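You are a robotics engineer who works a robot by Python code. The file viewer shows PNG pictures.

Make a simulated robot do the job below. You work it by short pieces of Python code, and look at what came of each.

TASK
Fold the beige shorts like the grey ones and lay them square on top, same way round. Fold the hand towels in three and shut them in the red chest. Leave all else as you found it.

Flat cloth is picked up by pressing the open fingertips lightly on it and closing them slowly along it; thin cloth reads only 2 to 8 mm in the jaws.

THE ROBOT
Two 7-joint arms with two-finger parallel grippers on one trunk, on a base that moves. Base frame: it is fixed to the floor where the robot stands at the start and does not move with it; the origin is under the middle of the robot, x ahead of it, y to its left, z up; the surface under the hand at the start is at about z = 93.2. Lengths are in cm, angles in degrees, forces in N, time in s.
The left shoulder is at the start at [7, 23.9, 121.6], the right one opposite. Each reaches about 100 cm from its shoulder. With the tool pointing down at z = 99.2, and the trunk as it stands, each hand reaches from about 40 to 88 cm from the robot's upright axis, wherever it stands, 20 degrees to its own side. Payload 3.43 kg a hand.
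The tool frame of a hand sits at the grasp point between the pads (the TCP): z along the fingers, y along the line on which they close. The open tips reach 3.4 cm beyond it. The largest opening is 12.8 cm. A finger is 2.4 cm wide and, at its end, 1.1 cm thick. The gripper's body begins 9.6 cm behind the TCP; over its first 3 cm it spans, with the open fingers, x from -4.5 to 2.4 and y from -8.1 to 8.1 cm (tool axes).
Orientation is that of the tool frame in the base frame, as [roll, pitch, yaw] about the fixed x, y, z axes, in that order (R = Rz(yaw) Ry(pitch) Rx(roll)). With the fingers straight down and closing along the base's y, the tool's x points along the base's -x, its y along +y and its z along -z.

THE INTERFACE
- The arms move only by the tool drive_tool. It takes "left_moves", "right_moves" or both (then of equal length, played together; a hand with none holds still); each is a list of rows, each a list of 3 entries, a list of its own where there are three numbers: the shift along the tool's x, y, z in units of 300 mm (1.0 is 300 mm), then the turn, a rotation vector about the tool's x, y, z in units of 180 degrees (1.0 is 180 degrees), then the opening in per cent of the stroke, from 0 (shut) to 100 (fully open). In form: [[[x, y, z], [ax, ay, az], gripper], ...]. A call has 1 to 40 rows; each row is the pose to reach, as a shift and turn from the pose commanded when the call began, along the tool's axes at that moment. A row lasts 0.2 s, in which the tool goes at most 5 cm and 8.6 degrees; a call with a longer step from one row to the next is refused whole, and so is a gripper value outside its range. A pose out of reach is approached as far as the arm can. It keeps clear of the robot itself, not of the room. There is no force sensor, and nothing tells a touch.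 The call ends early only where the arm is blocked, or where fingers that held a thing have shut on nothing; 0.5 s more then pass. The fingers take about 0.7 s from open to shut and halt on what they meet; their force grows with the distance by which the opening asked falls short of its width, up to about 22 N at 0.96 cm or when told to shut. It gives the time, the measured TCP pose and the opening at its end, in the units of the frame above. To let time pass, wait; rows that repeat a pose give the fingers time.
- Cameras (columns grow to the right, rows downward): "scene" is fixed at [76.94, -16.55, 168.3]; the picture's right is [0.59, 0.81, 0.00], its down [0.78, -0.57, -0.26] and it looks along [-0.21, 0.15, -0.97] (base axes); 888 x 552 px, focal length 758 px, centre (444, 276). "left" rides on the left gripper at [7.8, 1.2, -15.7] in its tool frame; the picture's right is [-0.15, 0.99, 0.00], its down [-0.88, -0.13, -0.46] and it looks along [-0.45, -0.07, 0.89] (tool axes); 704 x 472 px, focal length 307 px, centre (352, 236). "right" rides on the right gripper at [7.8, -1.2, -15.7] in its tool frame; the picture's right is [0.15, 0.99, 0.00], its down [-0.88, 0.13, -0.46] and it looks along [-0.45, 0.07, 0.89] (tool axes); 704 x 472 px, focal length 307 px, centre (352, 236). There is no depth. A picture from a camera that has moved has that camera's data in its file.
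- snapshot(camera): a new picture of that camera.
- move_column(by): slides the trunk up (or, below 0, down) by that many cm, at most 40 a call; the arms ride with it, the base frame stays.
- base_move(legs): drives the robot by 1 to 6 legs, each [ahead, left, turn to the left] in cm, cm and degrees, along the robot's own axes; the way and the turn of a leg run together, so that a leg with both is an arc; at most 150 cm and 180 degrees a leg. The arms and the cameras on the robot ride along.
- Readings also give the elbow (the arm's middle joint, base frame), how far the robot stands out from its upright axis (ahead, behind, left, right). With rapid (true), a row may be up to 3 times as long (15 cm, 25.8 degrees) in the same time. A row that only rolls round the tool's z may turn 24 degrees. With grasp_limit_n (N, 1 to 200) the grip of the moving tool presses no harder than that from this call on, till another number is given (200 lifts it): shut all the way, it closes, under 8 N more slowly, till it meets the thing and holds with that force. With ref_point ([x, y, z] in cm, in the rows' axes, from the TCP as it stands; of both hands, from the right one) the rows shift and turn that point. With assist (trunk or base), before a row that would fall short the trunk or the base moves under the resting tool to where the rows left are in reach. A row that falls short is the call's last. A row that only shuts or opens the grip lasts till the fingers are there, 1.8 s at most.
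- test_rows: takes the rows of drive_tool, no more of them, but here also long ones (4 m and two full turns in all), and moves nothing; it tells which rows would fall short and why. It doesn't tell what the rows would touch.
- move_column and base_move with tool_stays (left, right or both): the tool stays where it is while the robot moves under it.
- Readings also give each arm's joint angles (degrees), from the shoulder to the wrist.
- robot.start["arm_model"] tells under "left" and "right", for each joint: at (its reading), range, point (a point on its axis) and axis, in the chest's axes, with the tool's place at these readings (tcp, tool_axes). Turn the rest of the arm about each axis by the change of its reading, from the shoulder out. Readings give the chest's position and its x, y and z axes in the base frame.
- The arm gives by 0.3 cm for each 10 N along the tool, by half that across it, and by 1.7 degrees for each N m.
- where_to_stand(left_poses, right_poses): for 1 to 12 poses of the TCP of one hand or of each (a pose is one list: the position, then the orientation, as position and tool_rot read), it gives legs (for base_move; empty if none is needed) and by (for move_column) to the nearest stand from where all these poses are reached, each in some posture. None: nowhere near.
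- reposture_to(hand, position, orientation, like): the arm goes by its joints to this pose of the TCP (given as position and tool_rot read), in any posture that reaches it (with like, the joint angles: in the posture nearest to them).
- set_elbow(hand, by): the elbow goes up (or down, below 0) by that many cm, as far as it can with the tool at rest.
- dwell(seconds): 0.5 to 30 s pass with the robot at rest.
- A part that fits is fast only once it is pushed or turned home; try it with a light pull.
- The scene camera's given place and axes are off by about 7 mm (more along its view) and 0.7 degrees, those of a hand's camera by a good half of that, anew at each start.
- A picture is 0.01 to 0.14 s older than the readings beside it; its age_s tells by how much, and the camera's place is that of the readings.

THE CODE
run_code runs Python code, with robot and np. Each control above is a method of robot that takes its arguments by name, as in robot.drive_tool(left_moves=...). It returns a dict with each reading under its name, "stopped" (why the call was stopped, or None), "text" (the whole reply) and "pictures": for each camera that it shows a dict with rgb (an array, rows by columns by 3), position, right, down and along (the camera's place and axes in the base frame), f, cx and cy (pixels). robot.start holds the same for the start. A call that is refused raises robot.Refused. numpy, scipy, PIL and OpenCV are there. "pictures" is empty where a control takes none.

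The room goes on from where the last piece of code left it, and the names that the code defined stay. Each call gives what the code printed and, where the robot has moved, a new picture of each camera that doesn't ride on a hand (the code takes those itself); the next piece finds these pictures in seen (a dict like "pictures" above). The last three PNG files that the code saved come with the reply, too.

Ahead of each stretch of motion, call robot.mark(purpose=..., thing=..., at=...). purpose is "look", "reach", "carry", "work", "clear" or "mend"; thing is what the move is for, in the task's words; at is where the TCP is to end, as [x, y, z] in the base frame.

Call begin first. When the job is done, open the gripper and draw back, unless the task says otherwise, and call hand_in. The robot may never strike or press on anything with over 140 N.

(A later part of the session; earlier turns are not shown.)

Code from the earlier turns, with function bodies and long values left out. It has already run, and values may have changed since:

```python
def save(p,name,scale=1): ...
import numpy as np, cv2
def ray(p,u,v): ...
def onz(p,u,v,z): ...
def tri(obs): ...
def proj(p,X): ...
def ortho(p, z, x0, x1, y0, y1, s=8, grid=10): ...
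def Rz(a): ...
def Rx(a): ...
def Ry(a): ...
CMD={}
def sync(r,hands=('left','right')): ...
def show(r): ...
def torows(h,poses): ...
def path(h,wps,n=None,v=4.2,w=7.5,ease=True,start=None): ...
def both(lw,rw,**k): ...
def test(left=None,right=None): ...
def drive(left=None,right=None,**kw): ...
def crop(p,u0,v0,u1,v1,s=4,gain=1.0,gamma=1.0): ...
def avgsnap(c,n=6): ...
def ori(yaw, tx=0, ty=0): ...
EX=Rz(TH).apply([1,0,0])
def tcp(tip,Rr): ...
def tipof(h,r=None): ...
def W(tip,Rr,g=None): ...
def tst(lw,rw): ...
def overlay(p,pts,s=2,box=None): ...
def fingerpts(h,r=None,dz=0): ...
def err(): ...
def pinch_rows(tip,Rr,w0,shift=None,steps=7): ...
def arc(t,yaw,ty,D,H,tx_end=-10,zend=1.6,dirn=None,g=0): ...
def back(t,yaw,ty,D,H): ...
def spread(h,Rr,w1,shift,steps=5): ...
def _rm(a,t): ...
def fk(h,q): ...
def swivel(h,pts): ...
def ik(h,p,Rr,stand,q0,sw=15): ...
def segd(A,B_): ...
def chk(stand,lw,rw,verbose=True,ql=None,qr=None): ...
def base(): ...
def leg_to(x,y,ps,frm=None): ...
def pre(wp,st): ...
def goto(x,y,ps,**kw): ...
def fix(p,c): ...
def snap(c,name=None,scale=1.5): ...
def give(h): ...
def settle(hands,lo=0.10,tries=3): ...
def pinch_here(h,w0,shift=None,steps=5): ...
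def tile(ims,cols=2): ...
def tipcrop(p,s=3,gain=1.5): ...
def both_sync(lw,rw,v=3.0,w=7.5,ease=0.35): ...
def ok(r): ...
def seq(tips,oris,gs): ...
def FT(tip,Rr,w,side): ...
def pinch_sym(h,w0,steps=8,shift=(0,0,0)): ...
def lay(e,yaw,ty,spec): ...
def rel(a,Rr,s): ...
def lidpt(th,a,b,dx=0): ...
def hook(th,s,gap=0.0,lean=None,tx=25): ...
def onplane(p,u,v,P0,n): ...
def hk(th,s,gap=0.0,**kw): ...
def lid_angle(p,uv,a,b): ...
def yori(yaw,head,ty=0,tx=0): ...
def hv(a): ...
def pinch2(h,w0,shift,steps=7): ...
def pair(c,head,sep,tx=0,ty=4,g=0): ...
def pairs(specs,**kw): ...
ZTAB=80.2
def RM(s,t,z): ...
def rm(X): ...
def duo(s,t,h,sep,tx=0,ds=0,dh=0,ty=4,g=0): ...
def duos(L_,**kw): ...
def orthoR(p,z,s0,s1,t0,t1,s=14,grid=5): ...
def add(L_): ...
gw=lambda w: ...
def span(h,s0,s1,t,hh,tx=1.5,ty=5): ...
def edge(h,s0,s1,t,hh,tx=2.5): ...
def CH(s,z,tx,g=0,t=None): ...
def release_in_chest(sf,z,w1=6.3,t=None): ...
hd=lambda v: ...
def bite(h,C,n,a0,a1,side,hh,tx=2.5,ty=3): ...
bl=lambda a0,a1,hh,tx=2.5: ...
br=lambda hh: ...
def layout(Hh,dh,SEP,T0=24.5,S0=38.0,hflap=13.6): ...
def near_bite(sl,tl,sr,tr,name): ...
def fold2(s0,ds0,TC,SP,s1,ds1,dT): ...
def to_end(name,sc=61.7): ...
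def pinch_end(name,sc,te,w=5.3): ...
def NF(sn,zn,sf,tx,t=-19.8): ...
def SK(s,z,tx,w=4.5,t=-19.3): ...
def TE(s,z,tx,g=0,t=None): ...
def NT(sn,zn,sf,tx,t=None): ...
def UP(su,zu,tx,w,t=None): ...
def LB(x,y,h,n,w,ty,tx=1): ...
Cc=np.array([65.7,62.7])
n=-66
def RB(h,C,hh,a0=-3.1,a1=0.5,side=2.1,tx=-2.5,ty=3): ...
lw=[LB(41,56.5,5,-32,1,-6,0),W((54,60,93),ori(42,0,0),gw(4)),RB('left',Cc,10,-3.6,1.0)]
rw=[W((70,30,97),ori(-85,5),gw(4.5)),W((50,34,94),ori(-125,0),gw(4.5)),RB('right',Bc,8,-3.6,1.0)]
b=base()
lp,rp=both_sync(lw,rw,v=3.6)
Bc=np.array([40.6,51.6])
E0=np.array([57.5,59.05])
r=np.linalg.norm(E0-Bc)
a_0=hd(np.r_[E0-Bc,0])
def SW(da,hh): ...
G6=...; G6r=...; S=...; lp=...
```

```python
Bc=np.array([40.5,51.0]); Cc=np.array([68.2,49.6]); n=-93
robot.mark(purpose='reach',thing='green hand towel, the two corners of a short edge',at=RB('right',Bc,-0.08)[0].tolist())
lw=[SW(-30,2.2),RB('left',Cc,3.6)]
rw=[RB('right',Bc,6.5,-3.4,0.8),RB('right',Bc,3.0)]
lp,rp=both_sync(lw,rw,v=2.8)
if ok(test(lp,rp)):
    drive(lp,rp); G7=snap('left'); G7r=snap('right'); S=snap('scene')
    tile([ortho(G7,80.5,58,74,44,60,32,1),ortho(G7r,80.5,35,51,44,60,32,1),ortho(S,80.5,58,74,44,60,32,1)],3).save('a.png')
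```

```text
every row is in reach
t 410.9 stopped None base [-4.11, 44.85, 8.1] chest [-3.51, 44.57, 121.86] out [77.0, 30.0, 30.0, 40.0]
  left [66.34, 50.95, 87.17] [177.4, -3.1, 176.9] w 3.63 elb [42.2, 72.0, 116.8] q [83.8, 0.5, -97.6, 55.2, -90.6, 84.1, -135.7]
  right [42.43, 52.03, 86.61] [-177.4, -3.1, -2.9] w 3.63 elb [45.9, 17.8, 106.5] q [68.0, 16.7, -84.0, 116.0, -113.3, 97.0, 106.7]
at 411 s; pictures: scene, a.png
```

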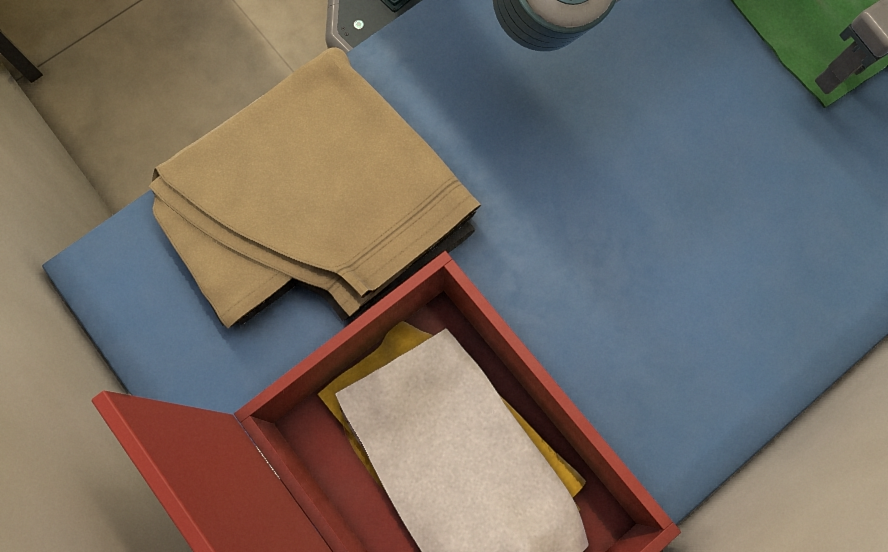

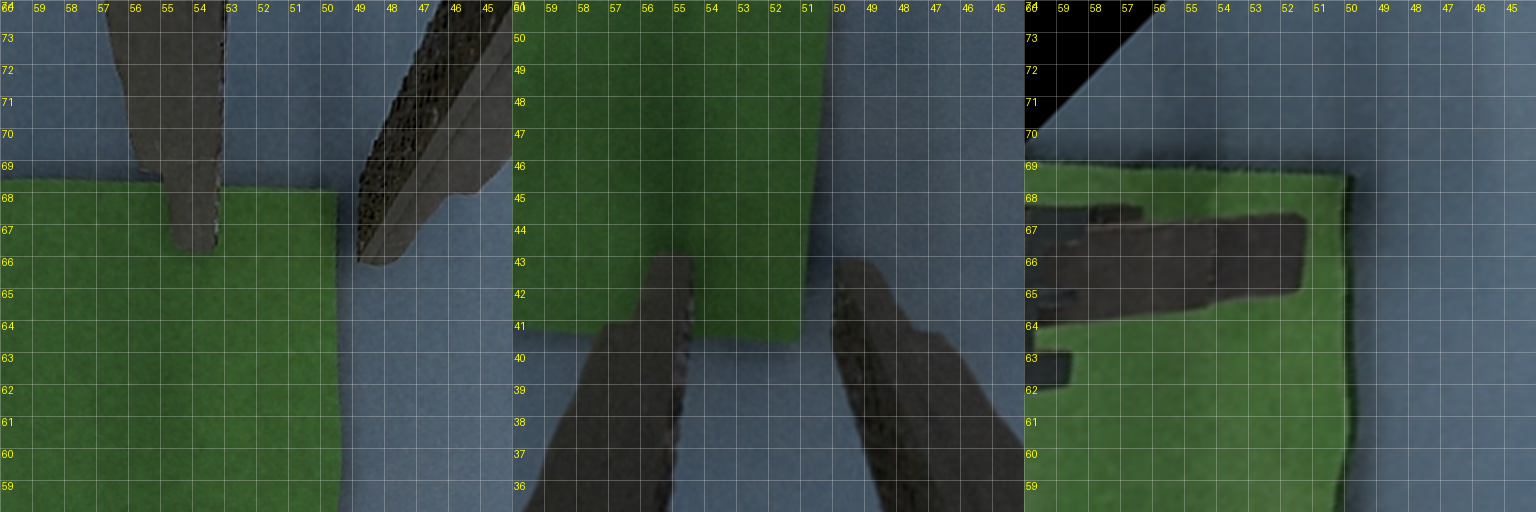

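```python
Bc=np.array([40.35,51.05]); Cc=np.array([68.1,49.42])
lp,rp=both_sync([RB('left',Cc,1.4),RB('left',Cc,-0.08)],[RB('right',Bc,1.4),RB('right',Bc,-0.08)],v=1.8)
drive(lp,rp); settle(['left','right'],lo=0.12); err()
La=snap('left'); Ra=snap('right')
robot.mark(purpose='work',thing='green hand towel: pinch both corners',at=CMD['right'][0].tolist())
drive(pinch2('left',3.6,-hv(n)*1.3,steps=6),pinch2('right',3.6,-hv(n)*1.3,steps=6))
Lb=snap('left'); Rb=snap('right')
tile([tipcrop(p,gain=1.6) for p in (La,Ra,Lb,Rb)]).save('a.png')
```

```text
t 412.3 stopped None base [-4.11, 44.85, 8.1] chest [-3.61, 44.55, 121.87] out [77.0, 30.0, 30.0, 40.0]
  left [66.24, 50.72, 83.69] [177.1, -3.1, 176.9] w 3.59 elb [42.0, 71.0, 114.8] q [81.1, -0.8, -98.8, 52.4, -92.1, 81.8, -136.8]
  right [42.25, 52.08, 83.67] [-177.2, -3.1, -2.8] w 3.63 elb [45.2, 17.6, 104.8] q [65.5, 16.9, -85.8, 114.6, -116.6, 94.9, 105.5]
give {'left': np.float64(0.18), 'right': np.float64(0.16)}
left meas-cmd [-0.    0.05  0.18] tip [66.07 50.9  80.3 ]
right meas-cmd [-0.08 -0.02  0.16] tip [42.44 52.24 80.28]
t 419.0 stopped None base [-4.11, 44.85, 8.1] chest [-3.63, 44.52, 121.87] out [77.0, 30.0, 30.0, 38.0]
  left [66.29, 51.88, 83.74] [177.3, -2.8, 176.7] w 0.82 elb [41.9, 72.3, 114.9] q [81.2, 0.9, -98.7, 54.0, -92.2, 81.4, -136.9]
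  right [42.36, 53.38, 83.73] [-177.3, -3.2, -2.8] w 0.47 elb [45.3, 19.0, 104.7] q [65.7, 15.0, -85.8, 112.8, -116.6, 95.1, 105.5]
at 419 s; pictures: scene, a.png
```

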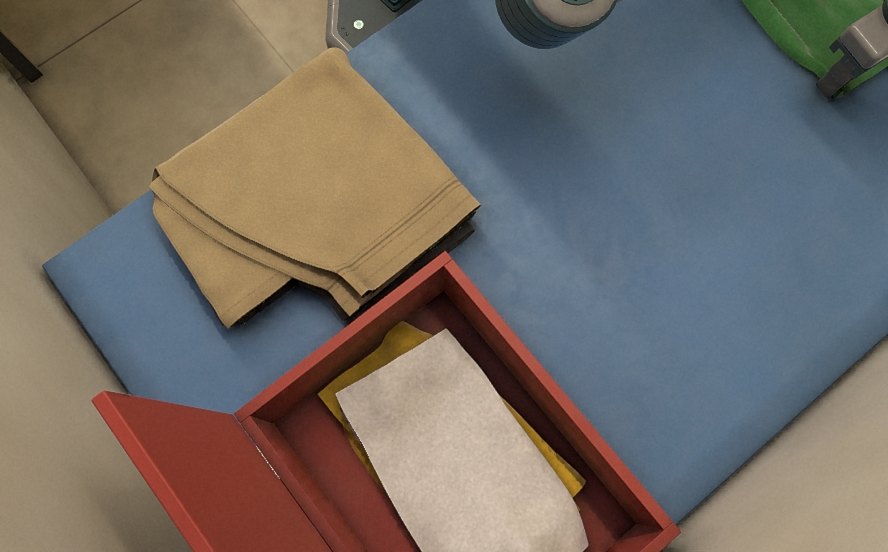

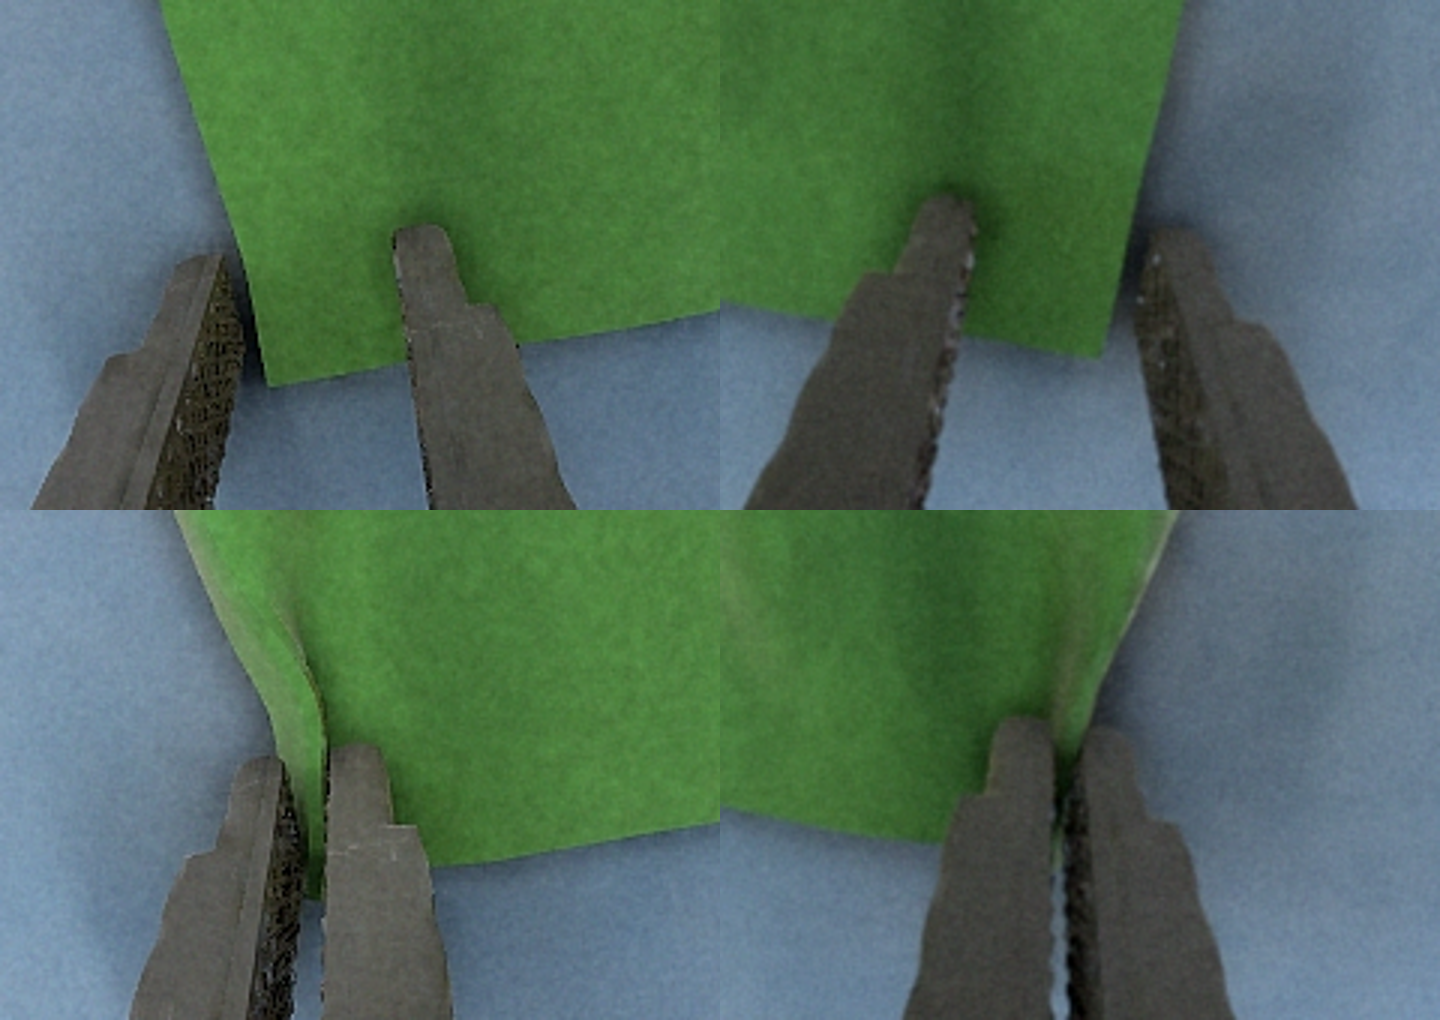

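```python
robot.mark(purpose='carry',thing='green hand towel: lift it open and lay it out',at=RM(66,12.8,94).tolist())
ps=[pair((54.3,54.5,86),-92,23.5,-2),pair((54,57,97),-82,23.2,0),pair((54,56,111),-58,23.2,6),pair((55,51,124),-24,23.3,18),pair((57,45,133),8,23.5,28)]
b=base(); chk((b[0],b[1],b[2],121.5),[a for a,c in ps],[c for a,c in ps])
lp,rp=both_sync([a for a,c in ps],[c for a,c in ps],v=3.0,w=6)
if ok(test(lp,rp)):
    drive(lp,rp); snap('left','left.png'); snap('right','right.png')
```

```text
L e0.0 q[  89    1 -105   54  -80   81 -139] elb[ 42.  73. 120.] R e0.0 q[  91   12 -105  113 -100   75  113] elb[ 49.  22. 122.] gap 17
L e0.0 q[  98    9 -104   62  -74   86 -130] elb[ 41.  79. 127.] R e0.0 q[ 103   11 -100  113  -85   79  101] elb[ 48.  23. 130.] gap 19
L e0.0 q[ 110   18 -102   69  -64   87 -107] elb[ 36.  85. 136.] R e0.0 q[115  18 -93 112 -72  90  70] elb[ 45.  18. 139.] gap 24
L e0.0 q[ 124   27 -101   86  -64   80  -63] elb[ 29.  90. 144.] R e0.0 q[127  29 -92 110 -72  98  22] elb[ 39.   9. 145.] gap 24
L e0.0 q[131  21 -91  94 -76  89 -15] elb[ 28.  86. 149.] R e0.0 q[ 139   40 -103  101  -72   85  -29] elb[ 32.   1. 148.] gap 24
every row is in reach
t 425.3 stopped None base [-4.11, 44.85, 8.0] chest [-3.61, 44.51, 121.92] out [62.0, 30.0, 44.0, 57.0]
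  left [53.7, 56.62, 135.92] [-151.8, -4.1, -82.0] w 0.47 elb [29.3, 86.6, 147.7] q [128.8, 22.4, -86.8, 96.6, -78.8, 92.5, -12.7]
  right [57.05, 32.87, 135.95] [152.0, -4.0, 98.0] w 0.43 elb [37.4, 0.6, 142.3] q [125.0, 40.1, -81.3, 102.4, -80.4, 98.3, -24.8]
at 426 s; pictures: scene, left.png, right.png
```

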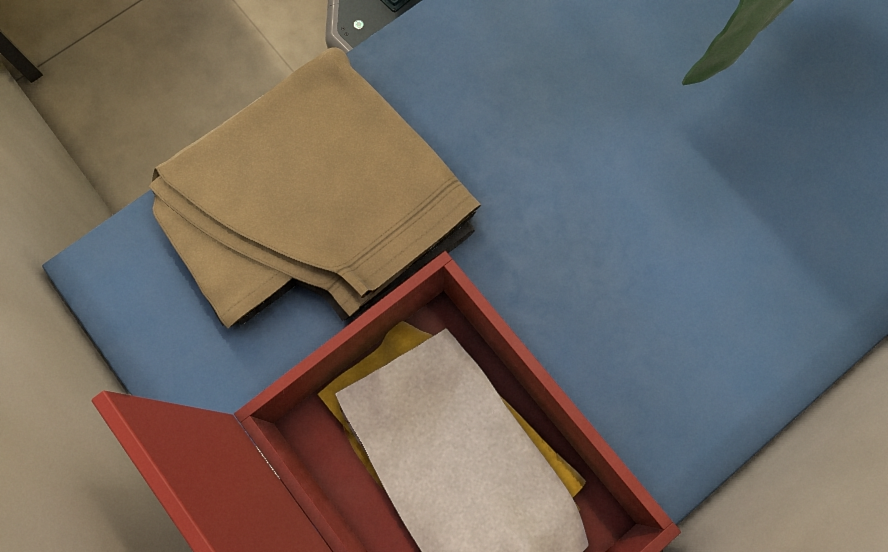

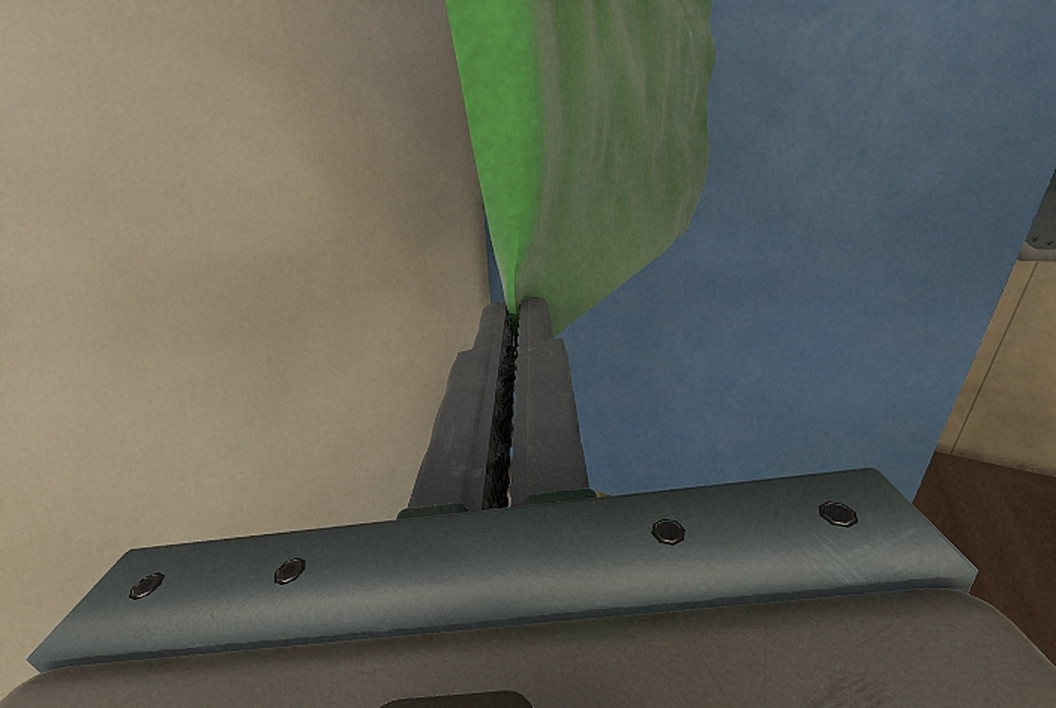

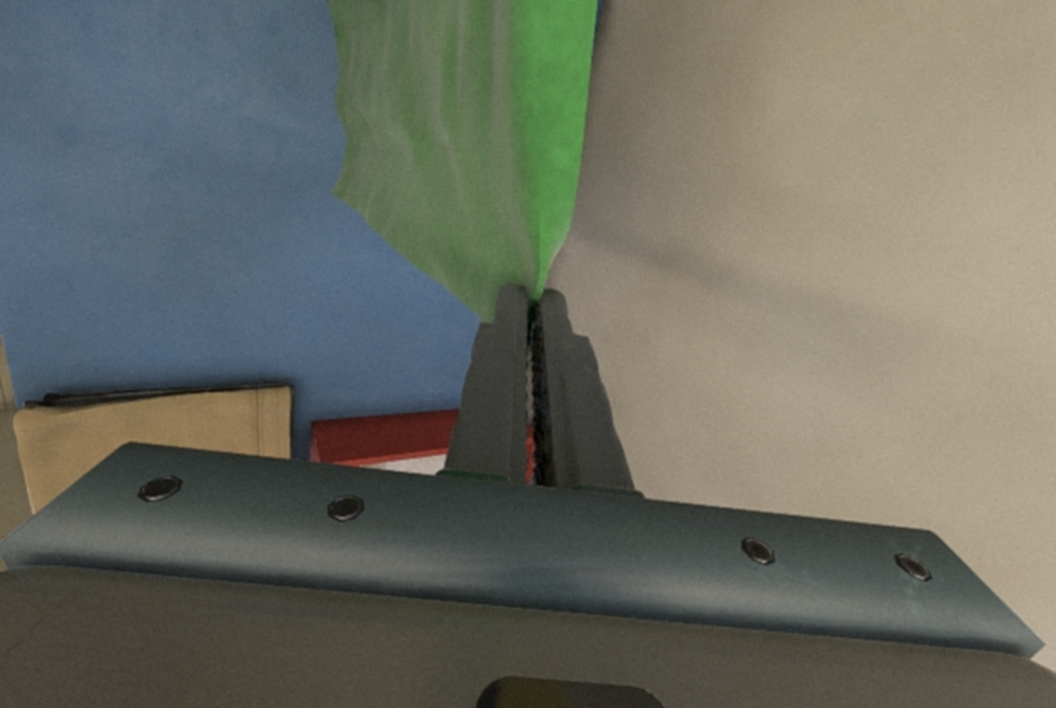

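```python
goto(-7,28,2.4)
La=snap('left'); Ra=snap('right'); Sa=snap('scene','scene.png')
tile([crop(La,250,0,560,260,3,1.5),crop(Ra,150,0,460,260,3,1.3)]).save('a.png'); print(rm(tipof('left')),rm(tipof('right')))
```

```text
t 429.2 stopped None base [-6.99, 27.94, 1.8] chest [-6.66, 27.78, 121.92] out [62.0, 30.0, 44.0, 57.0]
  left [51.62, 34.18, 135.89] [-151.8, -4.2, -87.6] w 0.47 elb [30.3, 66.4, 147.7] q [128.8, 22.4, -86.8, 96.5, -78.8, 92.5, -12.7]
  right [52.5, 10.22, 135.98] [152.1, -3.9, 92.4] w 0.43 elb [29.8, -20.0, 142.4] q [125.0, 40.0, -81.3, 102.3, -80.3, 98.3, -24.8]
[ 54.61  31.77 132.9 ] [ 54.47   8.22 132.98]
at 429 s; pictures: scene, scene.png, a.png
```

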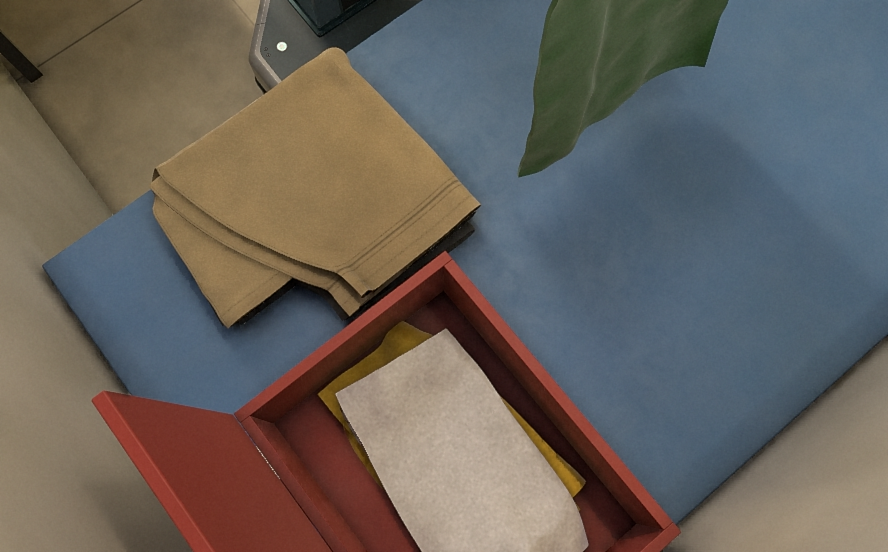

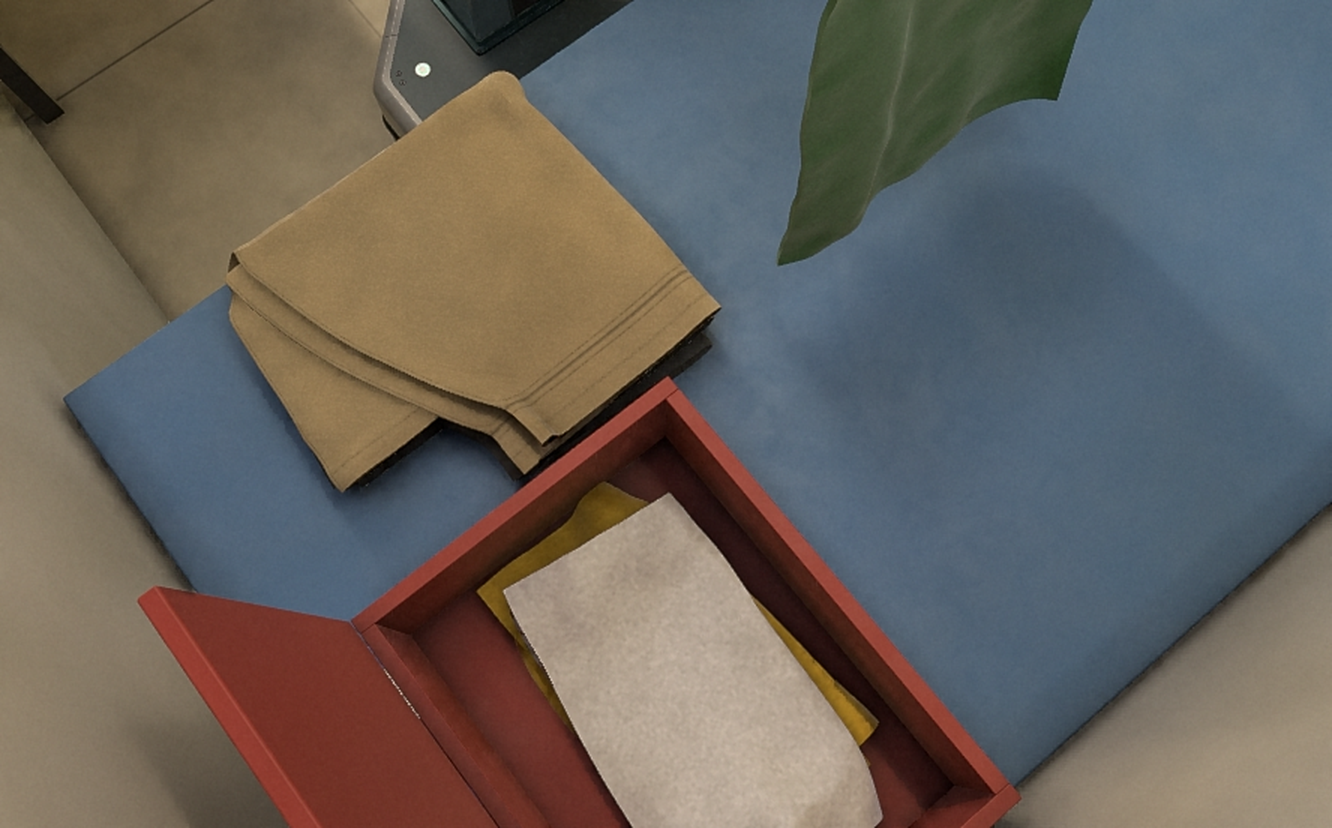

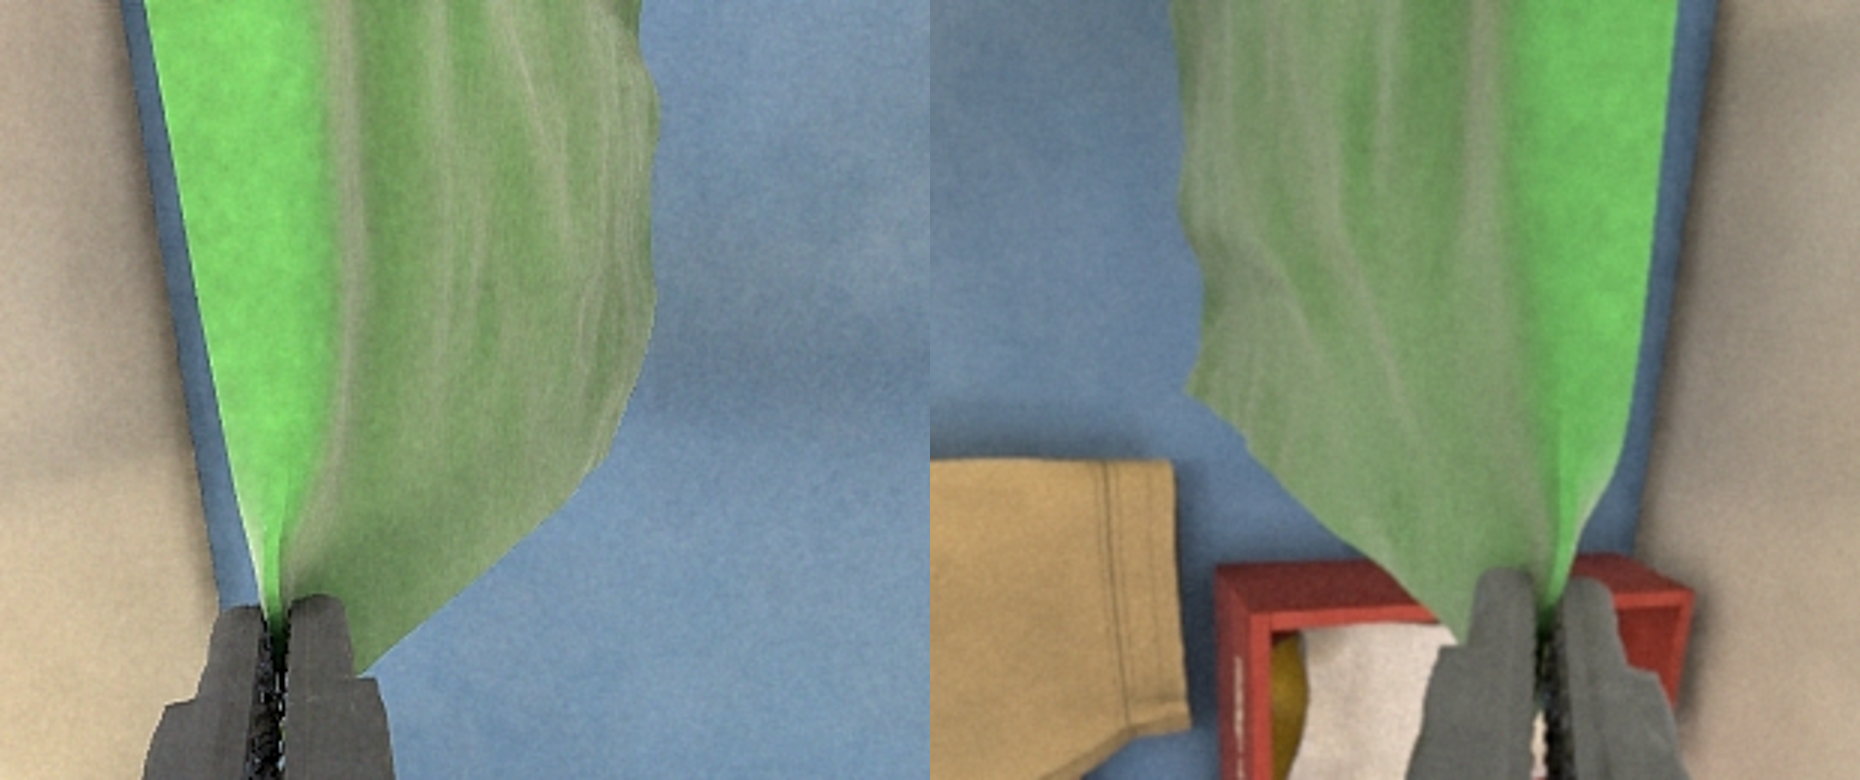

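```python
X,e=tri([(Sa,519,176),(Ra,235.7,130.7)]); print(rm(X),e)
zb=X[2]
for uv in [(519,176),(570,153),(585,127),(640,92),(668,70),(705,67)]:
    print(uv,np.round(rm(onz(Sa,*uv,zb)),1))
for uv in [(640,0),(658,100),(655,300),(600,460)]:
    print(np.round(rm(onz(La,250+uv[0]/3,uv[1]/3,zb)),1))
```

```text
[54.9   7.6  87.56] [0.43, 0.43]
(519, 176) [55.2  7.9 87.6]
(570, 153) [56.7 14.3 87.6]
(585, 127) [55.3 17.9 87.6]
(640, 92) [56.  25.9 87.6]
(668, 70) [55.9 30.5 87.6]
(705, 67) [58.3 34.2 87.6]
[56.1 11.8 87.6]
[55.  16.5 87.6]
[54.8 26.6 87.6]
[57.8 35.7 87.6]
at 429 s; pictures: none, as the robot has not moved
```

```python
SEP=23.5
lp,rp=layout(46.1,0,SEP,hflap=14.2)
if ok(test(lp[:40],rp[:40])):
    drive(lp,rp); La=snap('left'); Ra=snap('right'); Sa=snap('scene','scene.png')
    tile([orthoR(p,80.5,30,78,4,46,s=13) for p in (Sa,La,Ra)],3).save('a.png'); print(rm(tipof('left')),rm(tipof('right')))
```

```text
every row is in reach
t 439.7 stopped None base [-6.99, 27.94, 1.8] chest [-6.5, 27.77, 121.82] out [83.0, 30.0, 41.0, 45.0]
  left [69.55, 39.39, 97.82] [-173.7, -4.0, -87.8] w 0.43 elb [40.5, 62.8, 124.2] q [93.8, 17.0, -98.1, 65.3, -86.0, 77.7, -41.4]
  right [70.57, 15.46, 97.82] [173.8, -4.2, 92.3] w 0.43 elb [41.8, -8.3, 122.8] q [91.7, 23.1, -93.8, 67.3, -88.9, 80.2, -45.8]
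[71.51 36.21 94.45] [71.52 12.74 94.45]
at 440 s; pictures: scene, scene.png, a.png
```

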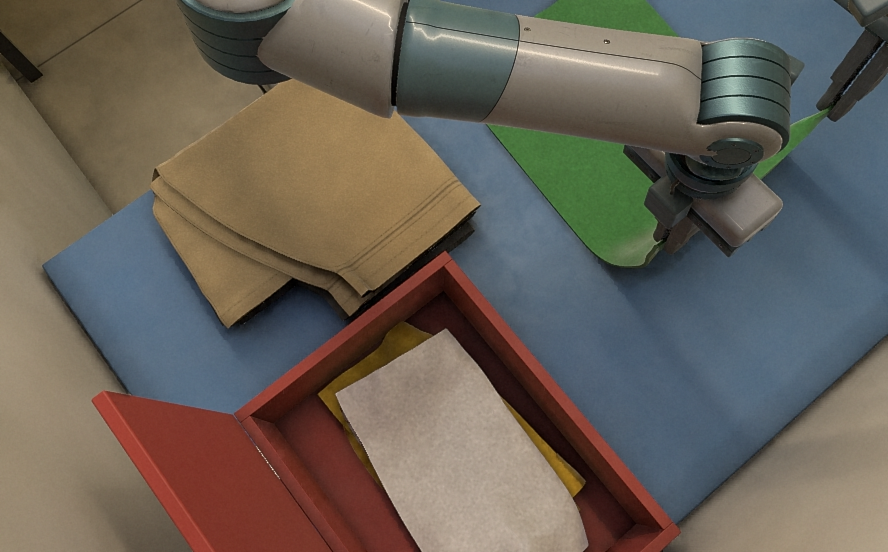

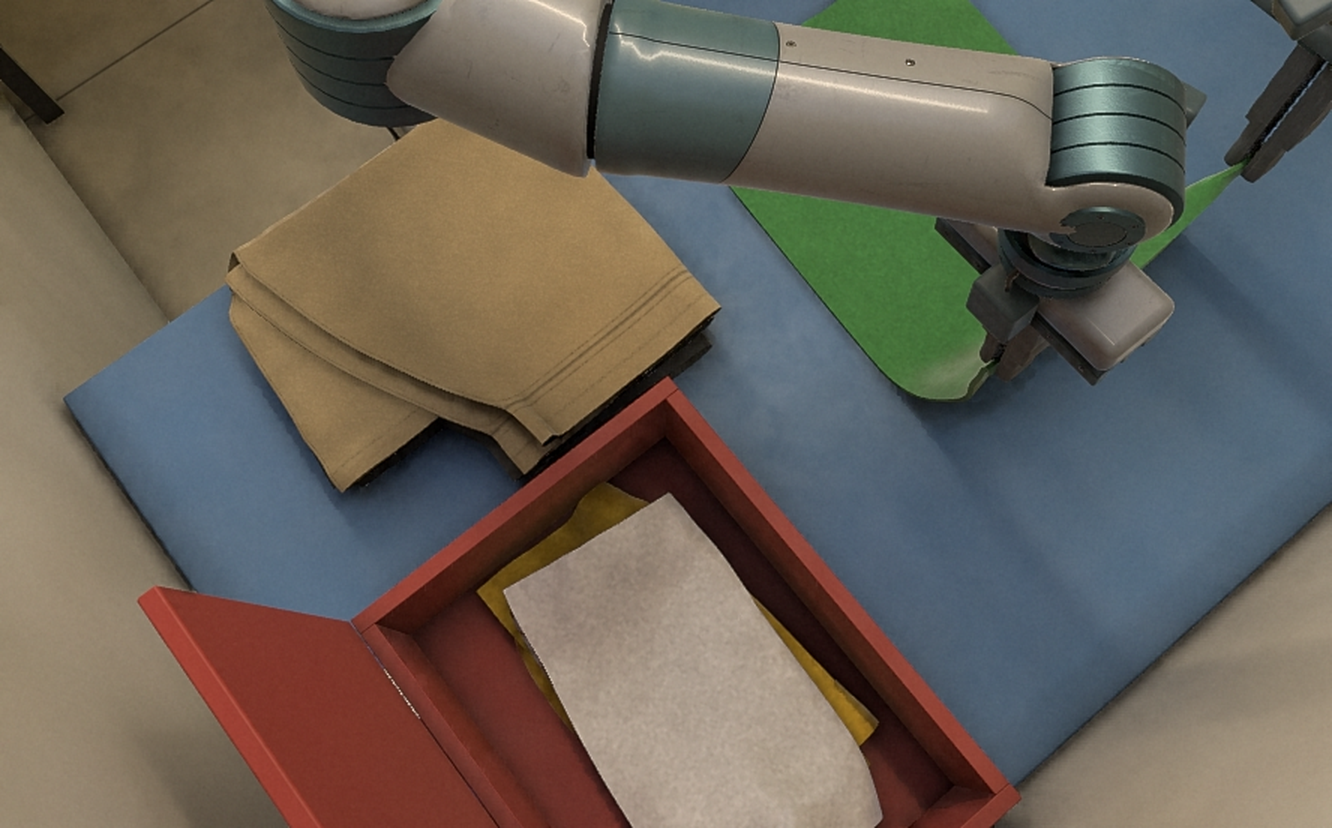

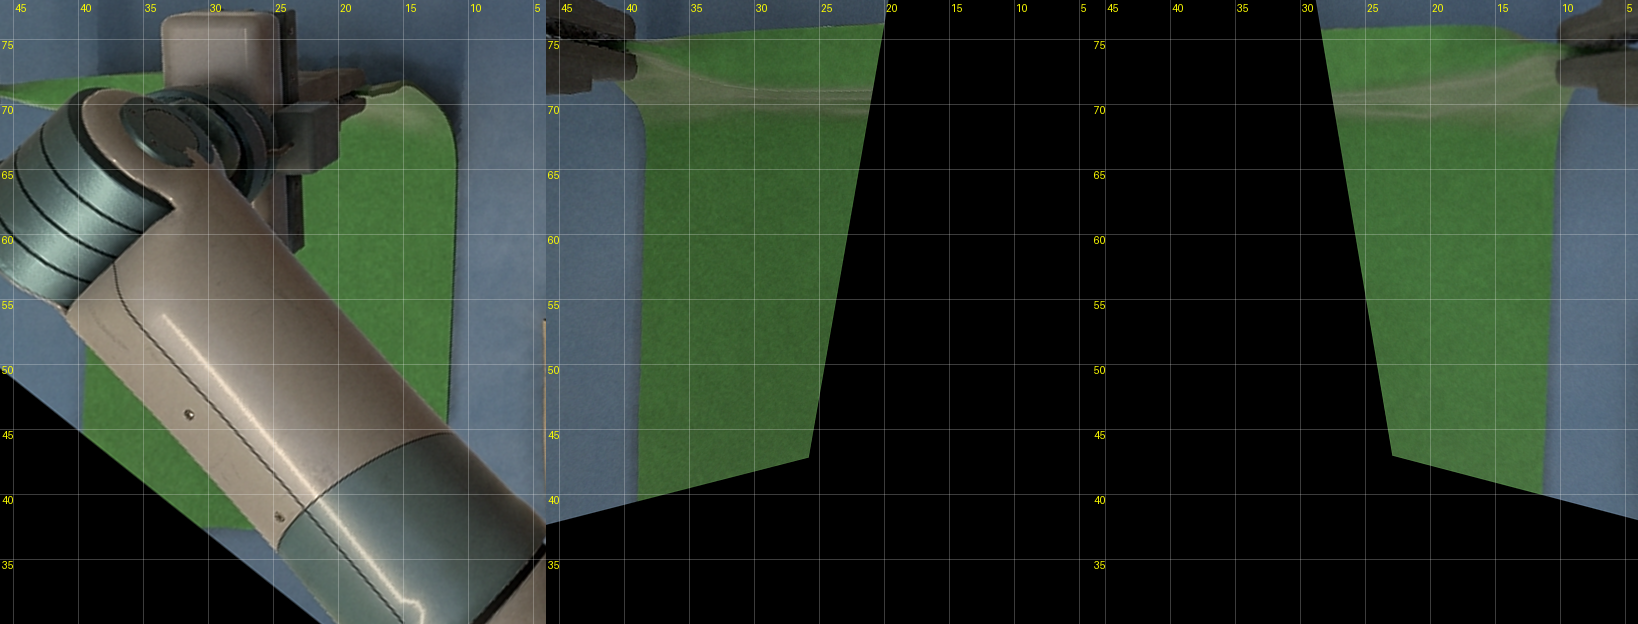

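```python
robot.mark(purpose='work',thing='green hand towel: fold the far third over',at=RM(58.2,13,86).tolist())
s1=58.2; T1=24.8
lp,rp=duos([duo(68.3,24.55,12.2,SEP,9),duo(62.6,24.7,7.3,SEP,14),duo(s1,T1,2.4,SEP,18,ds=-0.3)],v=2.4)
for d,h,tx,w in ((0.1,2.5,16,1.8),(0.3,2.6,12,3.4),(0.5,2.7,7,5.0),(0.6,2.9,3,6.0),(0.8,4.5,2,6.0),(2.5,7.5,2,5.5),(6,9.5,2,5.0)):
    a_,b_=duo(s1-d,T1,h,SEP,tx,ds=-0.3,g=gw(w)); lp.append(a_); rp.append(b_)
if ok(test(lp,rp)):
    drive(lp,rp); La=snap('left'); Ra=snap('right'); Sa=snap('scene')
    tile([orthoR(p,80.7,32,76,5,45,s=15) for p in (Sa,La,Ra)],3).save('a.png')
```

```text
every row is in reach
t 443.5 stopped None base [-7.0, 27.94, 1.8] chest [-6.59, 27.77, 121.79] out [64.0, 30.0, 50.0, 54.0]
  left [50.22, 38.96, 93.05] [-177.8, -4.0, -87.6] w 5.03 elb [37.2, 71.5, 124.2] q [94.7, 29.4, -104.3, 107.2, -91.2, 72.9, -11.9]
  right [51.56, 14.96, 93.03] [177.8, -3.9, 92.3] w 4.99 elb [37.7, -17.6, 122.2] q [91.4, 36.6, -99.9, 108.3, -92.9, 76.6, -18.4]
at 444 s; pictures: scene, a.png
```

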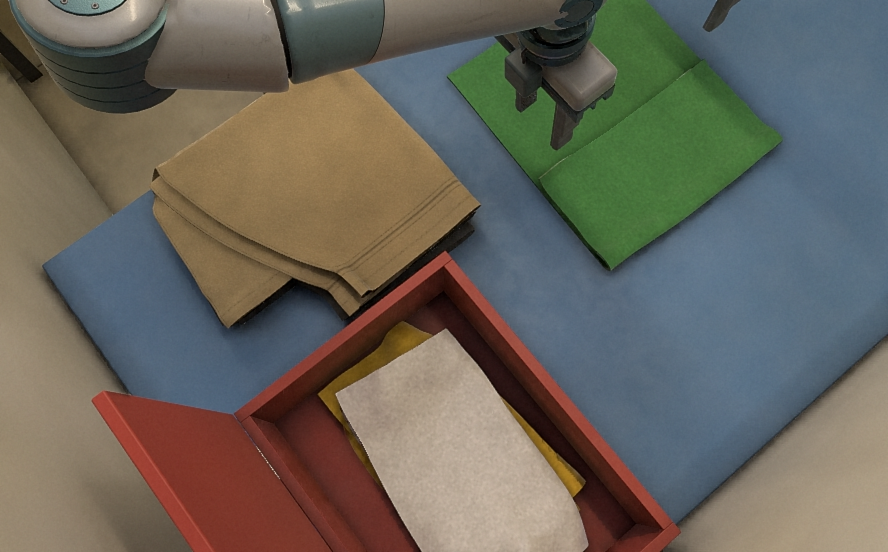

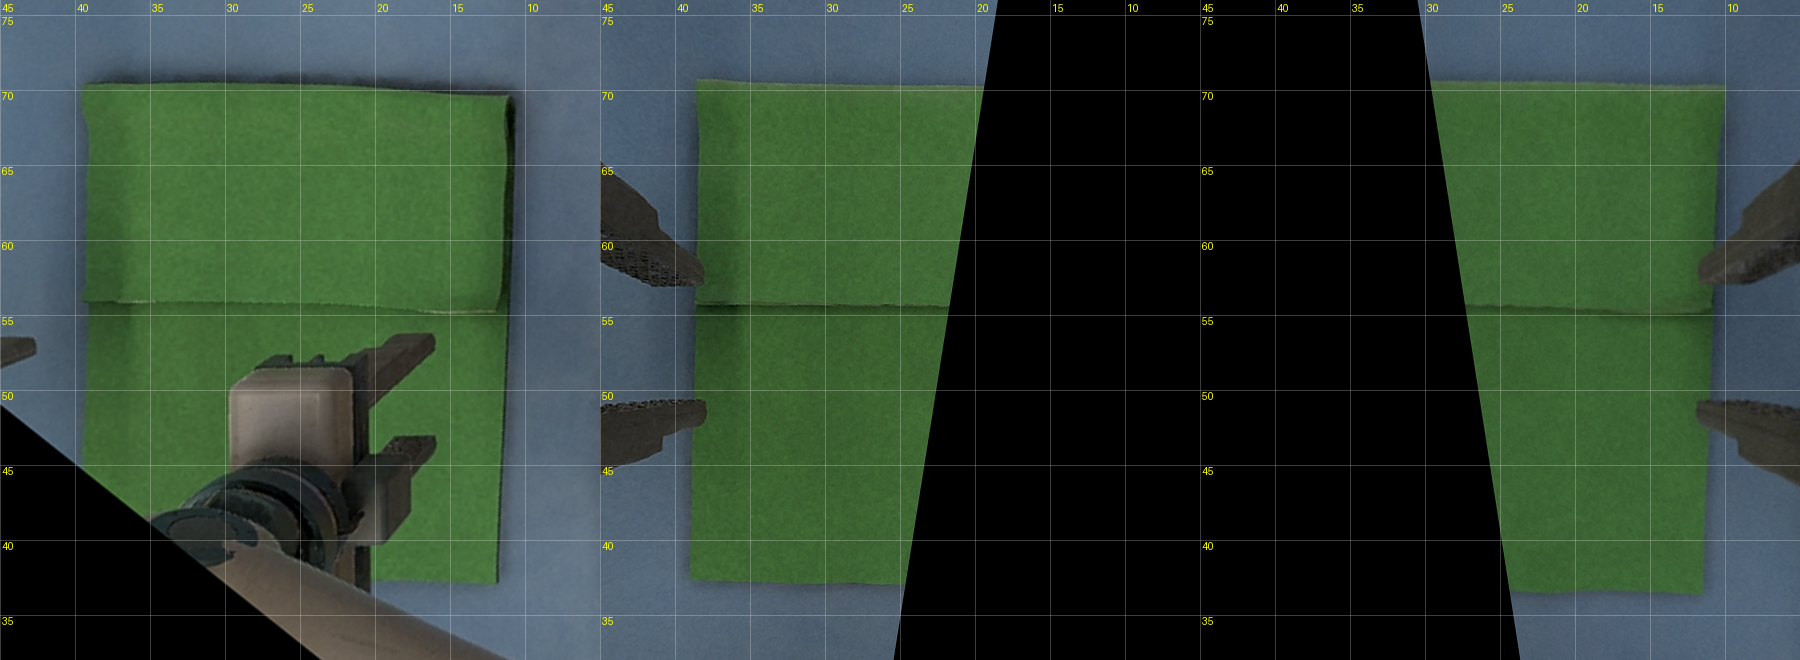

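```python
sl,tl,sr,tr=37.35,39.1-2.1,36.8,11.6+2.1
robot.mark(purpose='reach',thing='green hand towel, near corners',at=RM(sr+1.5,tr,83.6).tolist())
lp,rp=both_sync([span('left',sl+2,sl+6.6,tl,5.5),edge('left',sl-0.45,sl+3.2,tl,2.2)],[span('right',sr+2,sr+6.6,tr,5.5),edge('right',sr-0.45,sr+3.2,tr,2.2)],v=2.8)
if ok(test(lp,rp)):
    drive(lp,rp); La=snap('left'); Ra=snap('right')
    tile([orthoR(La,80.45,33,45,30,42,s=45,grid=1),orthoR(Ra,80.45,33,45,8,20,s=45,grid=1)]).save('a.png')
```

```text
every row is in reach
t 446.2 stopped None base [-6.99, 27.94, 1.8] chest [-6.68, 27.77, 122.2] out [53.0, 30.0, 51.0, 57.0]
  left [36.97, 38.84, 85.83] [-177.5, -4.1, -87.6] w 3.63 elb [36.4, 72.9, 119.0] q [86.8, 31.4, -109.6, 128.1, -109.2, 71.6, 10.7]
  right [37.5, 14.99, 85.82] [177.7, -3.9, 92.4] w 3.63 elb [36.0, -19.7, 116.7] q [82.2, 39.8, -104.4, 130.5, -110.3, 75.7, 3.4]
at 446 s; pictures: scene, a.png
```

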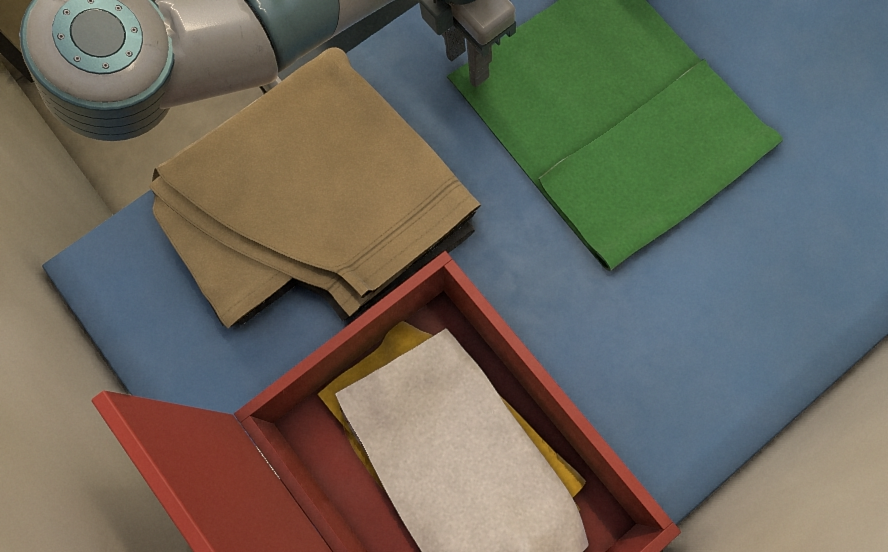

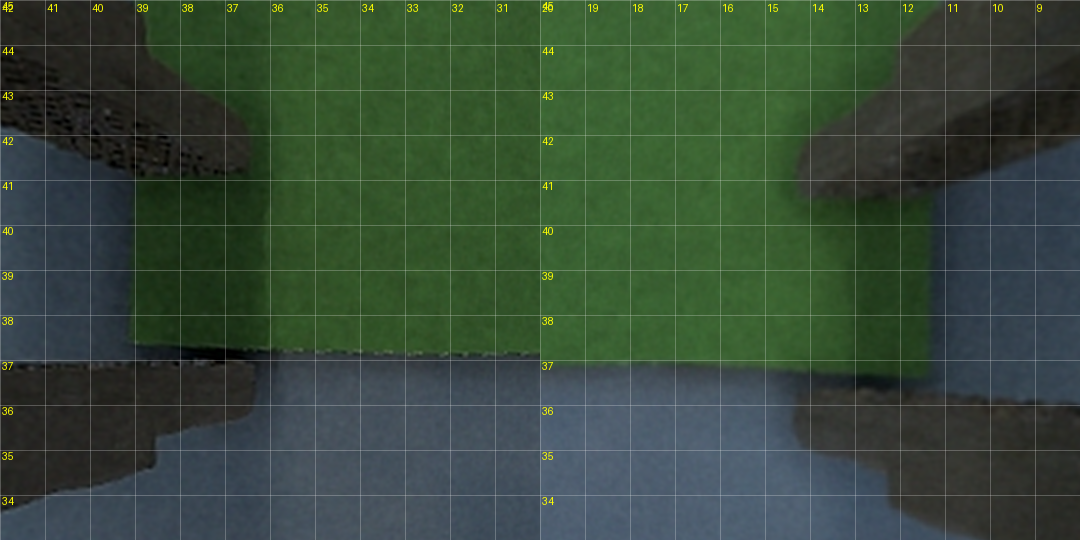

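```python
sl,tl,sr,tr=37.25,37.0,36.7,13.45
lp,rp=both_sync([edge('left',sl-0.45,sl+3.2,tl,-0.08)],[edge('right',sr-0.45,sr+3.2,tr,-0.08)],v=1.6)
drive(lp,rp); settle(['left','right'],lo=0.10)
robot.mark(purpose='work',thing='green hand towel: fold the near third over',at=RM(66.7,tr,85.5).tolist())
drive(pinch2('left',3.65,EX*1.4,steps=6),pinch2('right',3.65,EX*1.4,steps=6))
Lb=snap('left'); Rb=snap('right')
tile([tipcrop(p,gain=1.6) for p in (Lb,Rb)]).save('a.png')
```

```text
t 447.3 stopped None base [-6.99, 27.94, 1.8] chest [-6.75, 27.76, 121.93] out [53.0, 30.0, 51.0, 57.0]
  left [36.86, 38.85, 83.68] [-177.3, -4.1, -87.7] w 3.63 elb [36.3, 72.8, 117.3] q [84.7, 31.3, -110.5, 127.1, -111.9, 71.0, 10.8]
  right [37.47, 14.79, 83.68] [177.3, -4.0, 92.4] w 3.63 elb [35.8, -19.7, 115.6] q [80.9, 39.7, -106.3, 129.6, -113.0, 74.0, 3.5]
give {'left': np.float64(0.17), 'right': np.float64(0.17)}
t 454.0 stopped None base [-6.99, 27.94, 1.8] chest [-6.8, 27.77, 121.94] out [53.0, 30.0, 51.0, 56.0]
  left [38.14, 38.88, 83.74] [-177.4, -3.8, -87.6] w 0.7 elb [36.5, 72.6, 117.9] q [85.6, 30.9, -110.8, 124.8, -110.2, 70.1, 8.7]
  right [38.74, 14.84, 83.73] [177.4, -4.0, 92.4] w 0.82 elb [35.9, -19.6, 115.8] q [81.2, 39.5, -105.9, 127.4, -111.7, 73.5, 1.3]
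at 454 s; pictures: scene, a.png
```

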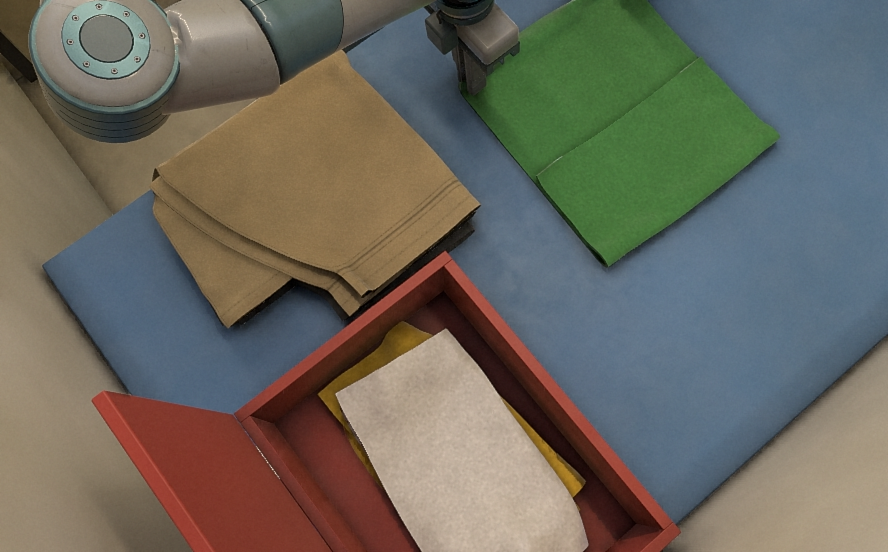

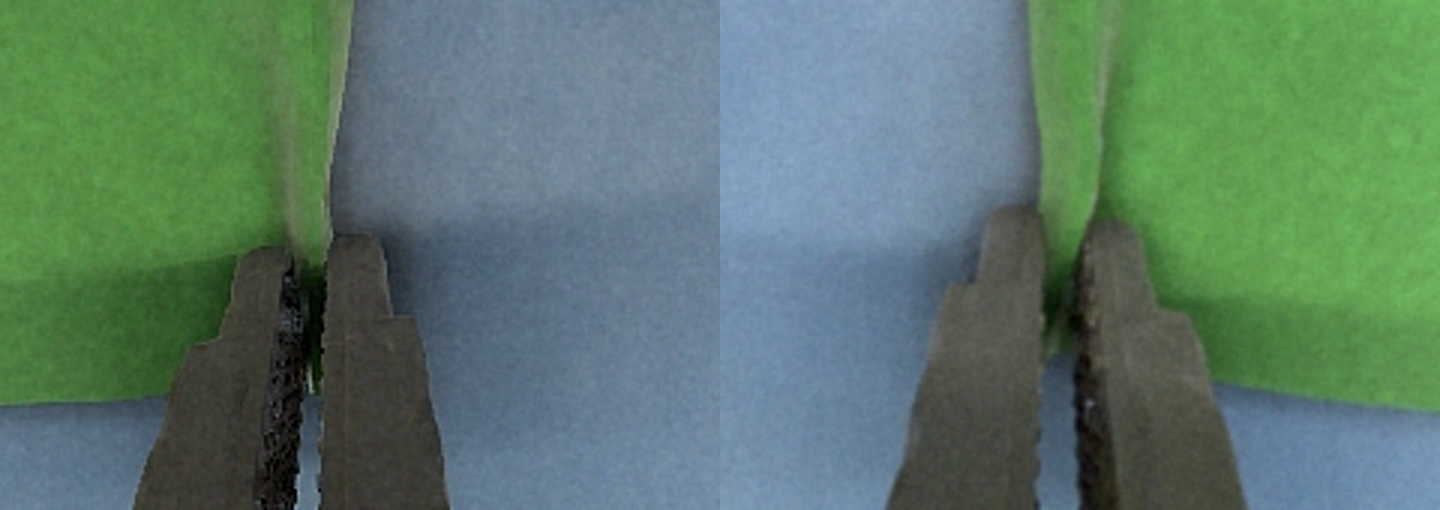

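```python
lp,rp=fold2(sr+2.75,sl-sr,(tl+tr)/2,tl-tr,66.3,0.6,-0.7)
if ok(test(lp,rp)):
    drive(lp,rp)
    robot.mark(purpose='reach',thing='folded green hand towel, its middle',at=RM(61.3,23,84.4).tolist())
    lw=[W(RM(66,37,ZTAB+8),ori(90,0,-4),50),W((50,50,108),ori(100,0,0),50)]
    rw=[W(RM(66.3,13,ZTAB+7),ori(-75,0,3),gw(6.5)),W(RM(61.3,23,ZTAB+7),ori(0),gw(10))]
    lp,rp=both_sync(lw,rw,v=4)
    if ok(test(lp,rp)):
        drive(lp,rp); La=snap('left'); Ra=snap('right','right.png'); Sa=snap('scene')
        tile([orthoR(p,81.5,45,80,5,45,s=18) for p in (Sa,Ra)],2).save('a.png')
```

```text
every row is in reach
t 458.9 stopped None base [-6.99, 27.94, 1.8] chest [-6.51, 27.76, 121.91] out [81.0, 30.0, 40.0, 45.0]
  left [66.1, 39.29, 86.1] [177.1, -3.9, -87.6] w 5.97 elb [40.91, 61.1, 118.6] q [86.6, 14.6, -104.8, 60.5, -80.4, 73.8, -45.2]
  right [66.62, 15.21, 86.13] [-177.0, -4.0, 92.4] w 5.97 elb [41.8, -7.3, 117.7] q [84.8, 21.6, -100.3, 64.4, -84.2, 76.2, -48.6]
every row is in reach
t 462.4 stopped None base [-6.99, 27.94, 1.8] chest [-6.59, 27.89, 122.02] out [73.0, 30.0, 57.0, 40.0]
  left [50.0, 50.08, 111.43] [-180.0, -0.2, -77.9] w 6.24 elb [30.6, 78.2, 134.8] q [112.5, 40.1, -100.9, 105.3, -72.7, 88.9, -16.4]
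  right [60.4, 25.6, 90.61] [-179.9, -0.2, -177.5] w 9.87 elb [43.0, -3.1, 120.7] q [89.0, 15.8, -100.4, 78.9, -89.0, 79.3, -117.5]
at 462 s; pictures: scene, right.png, a.png
```

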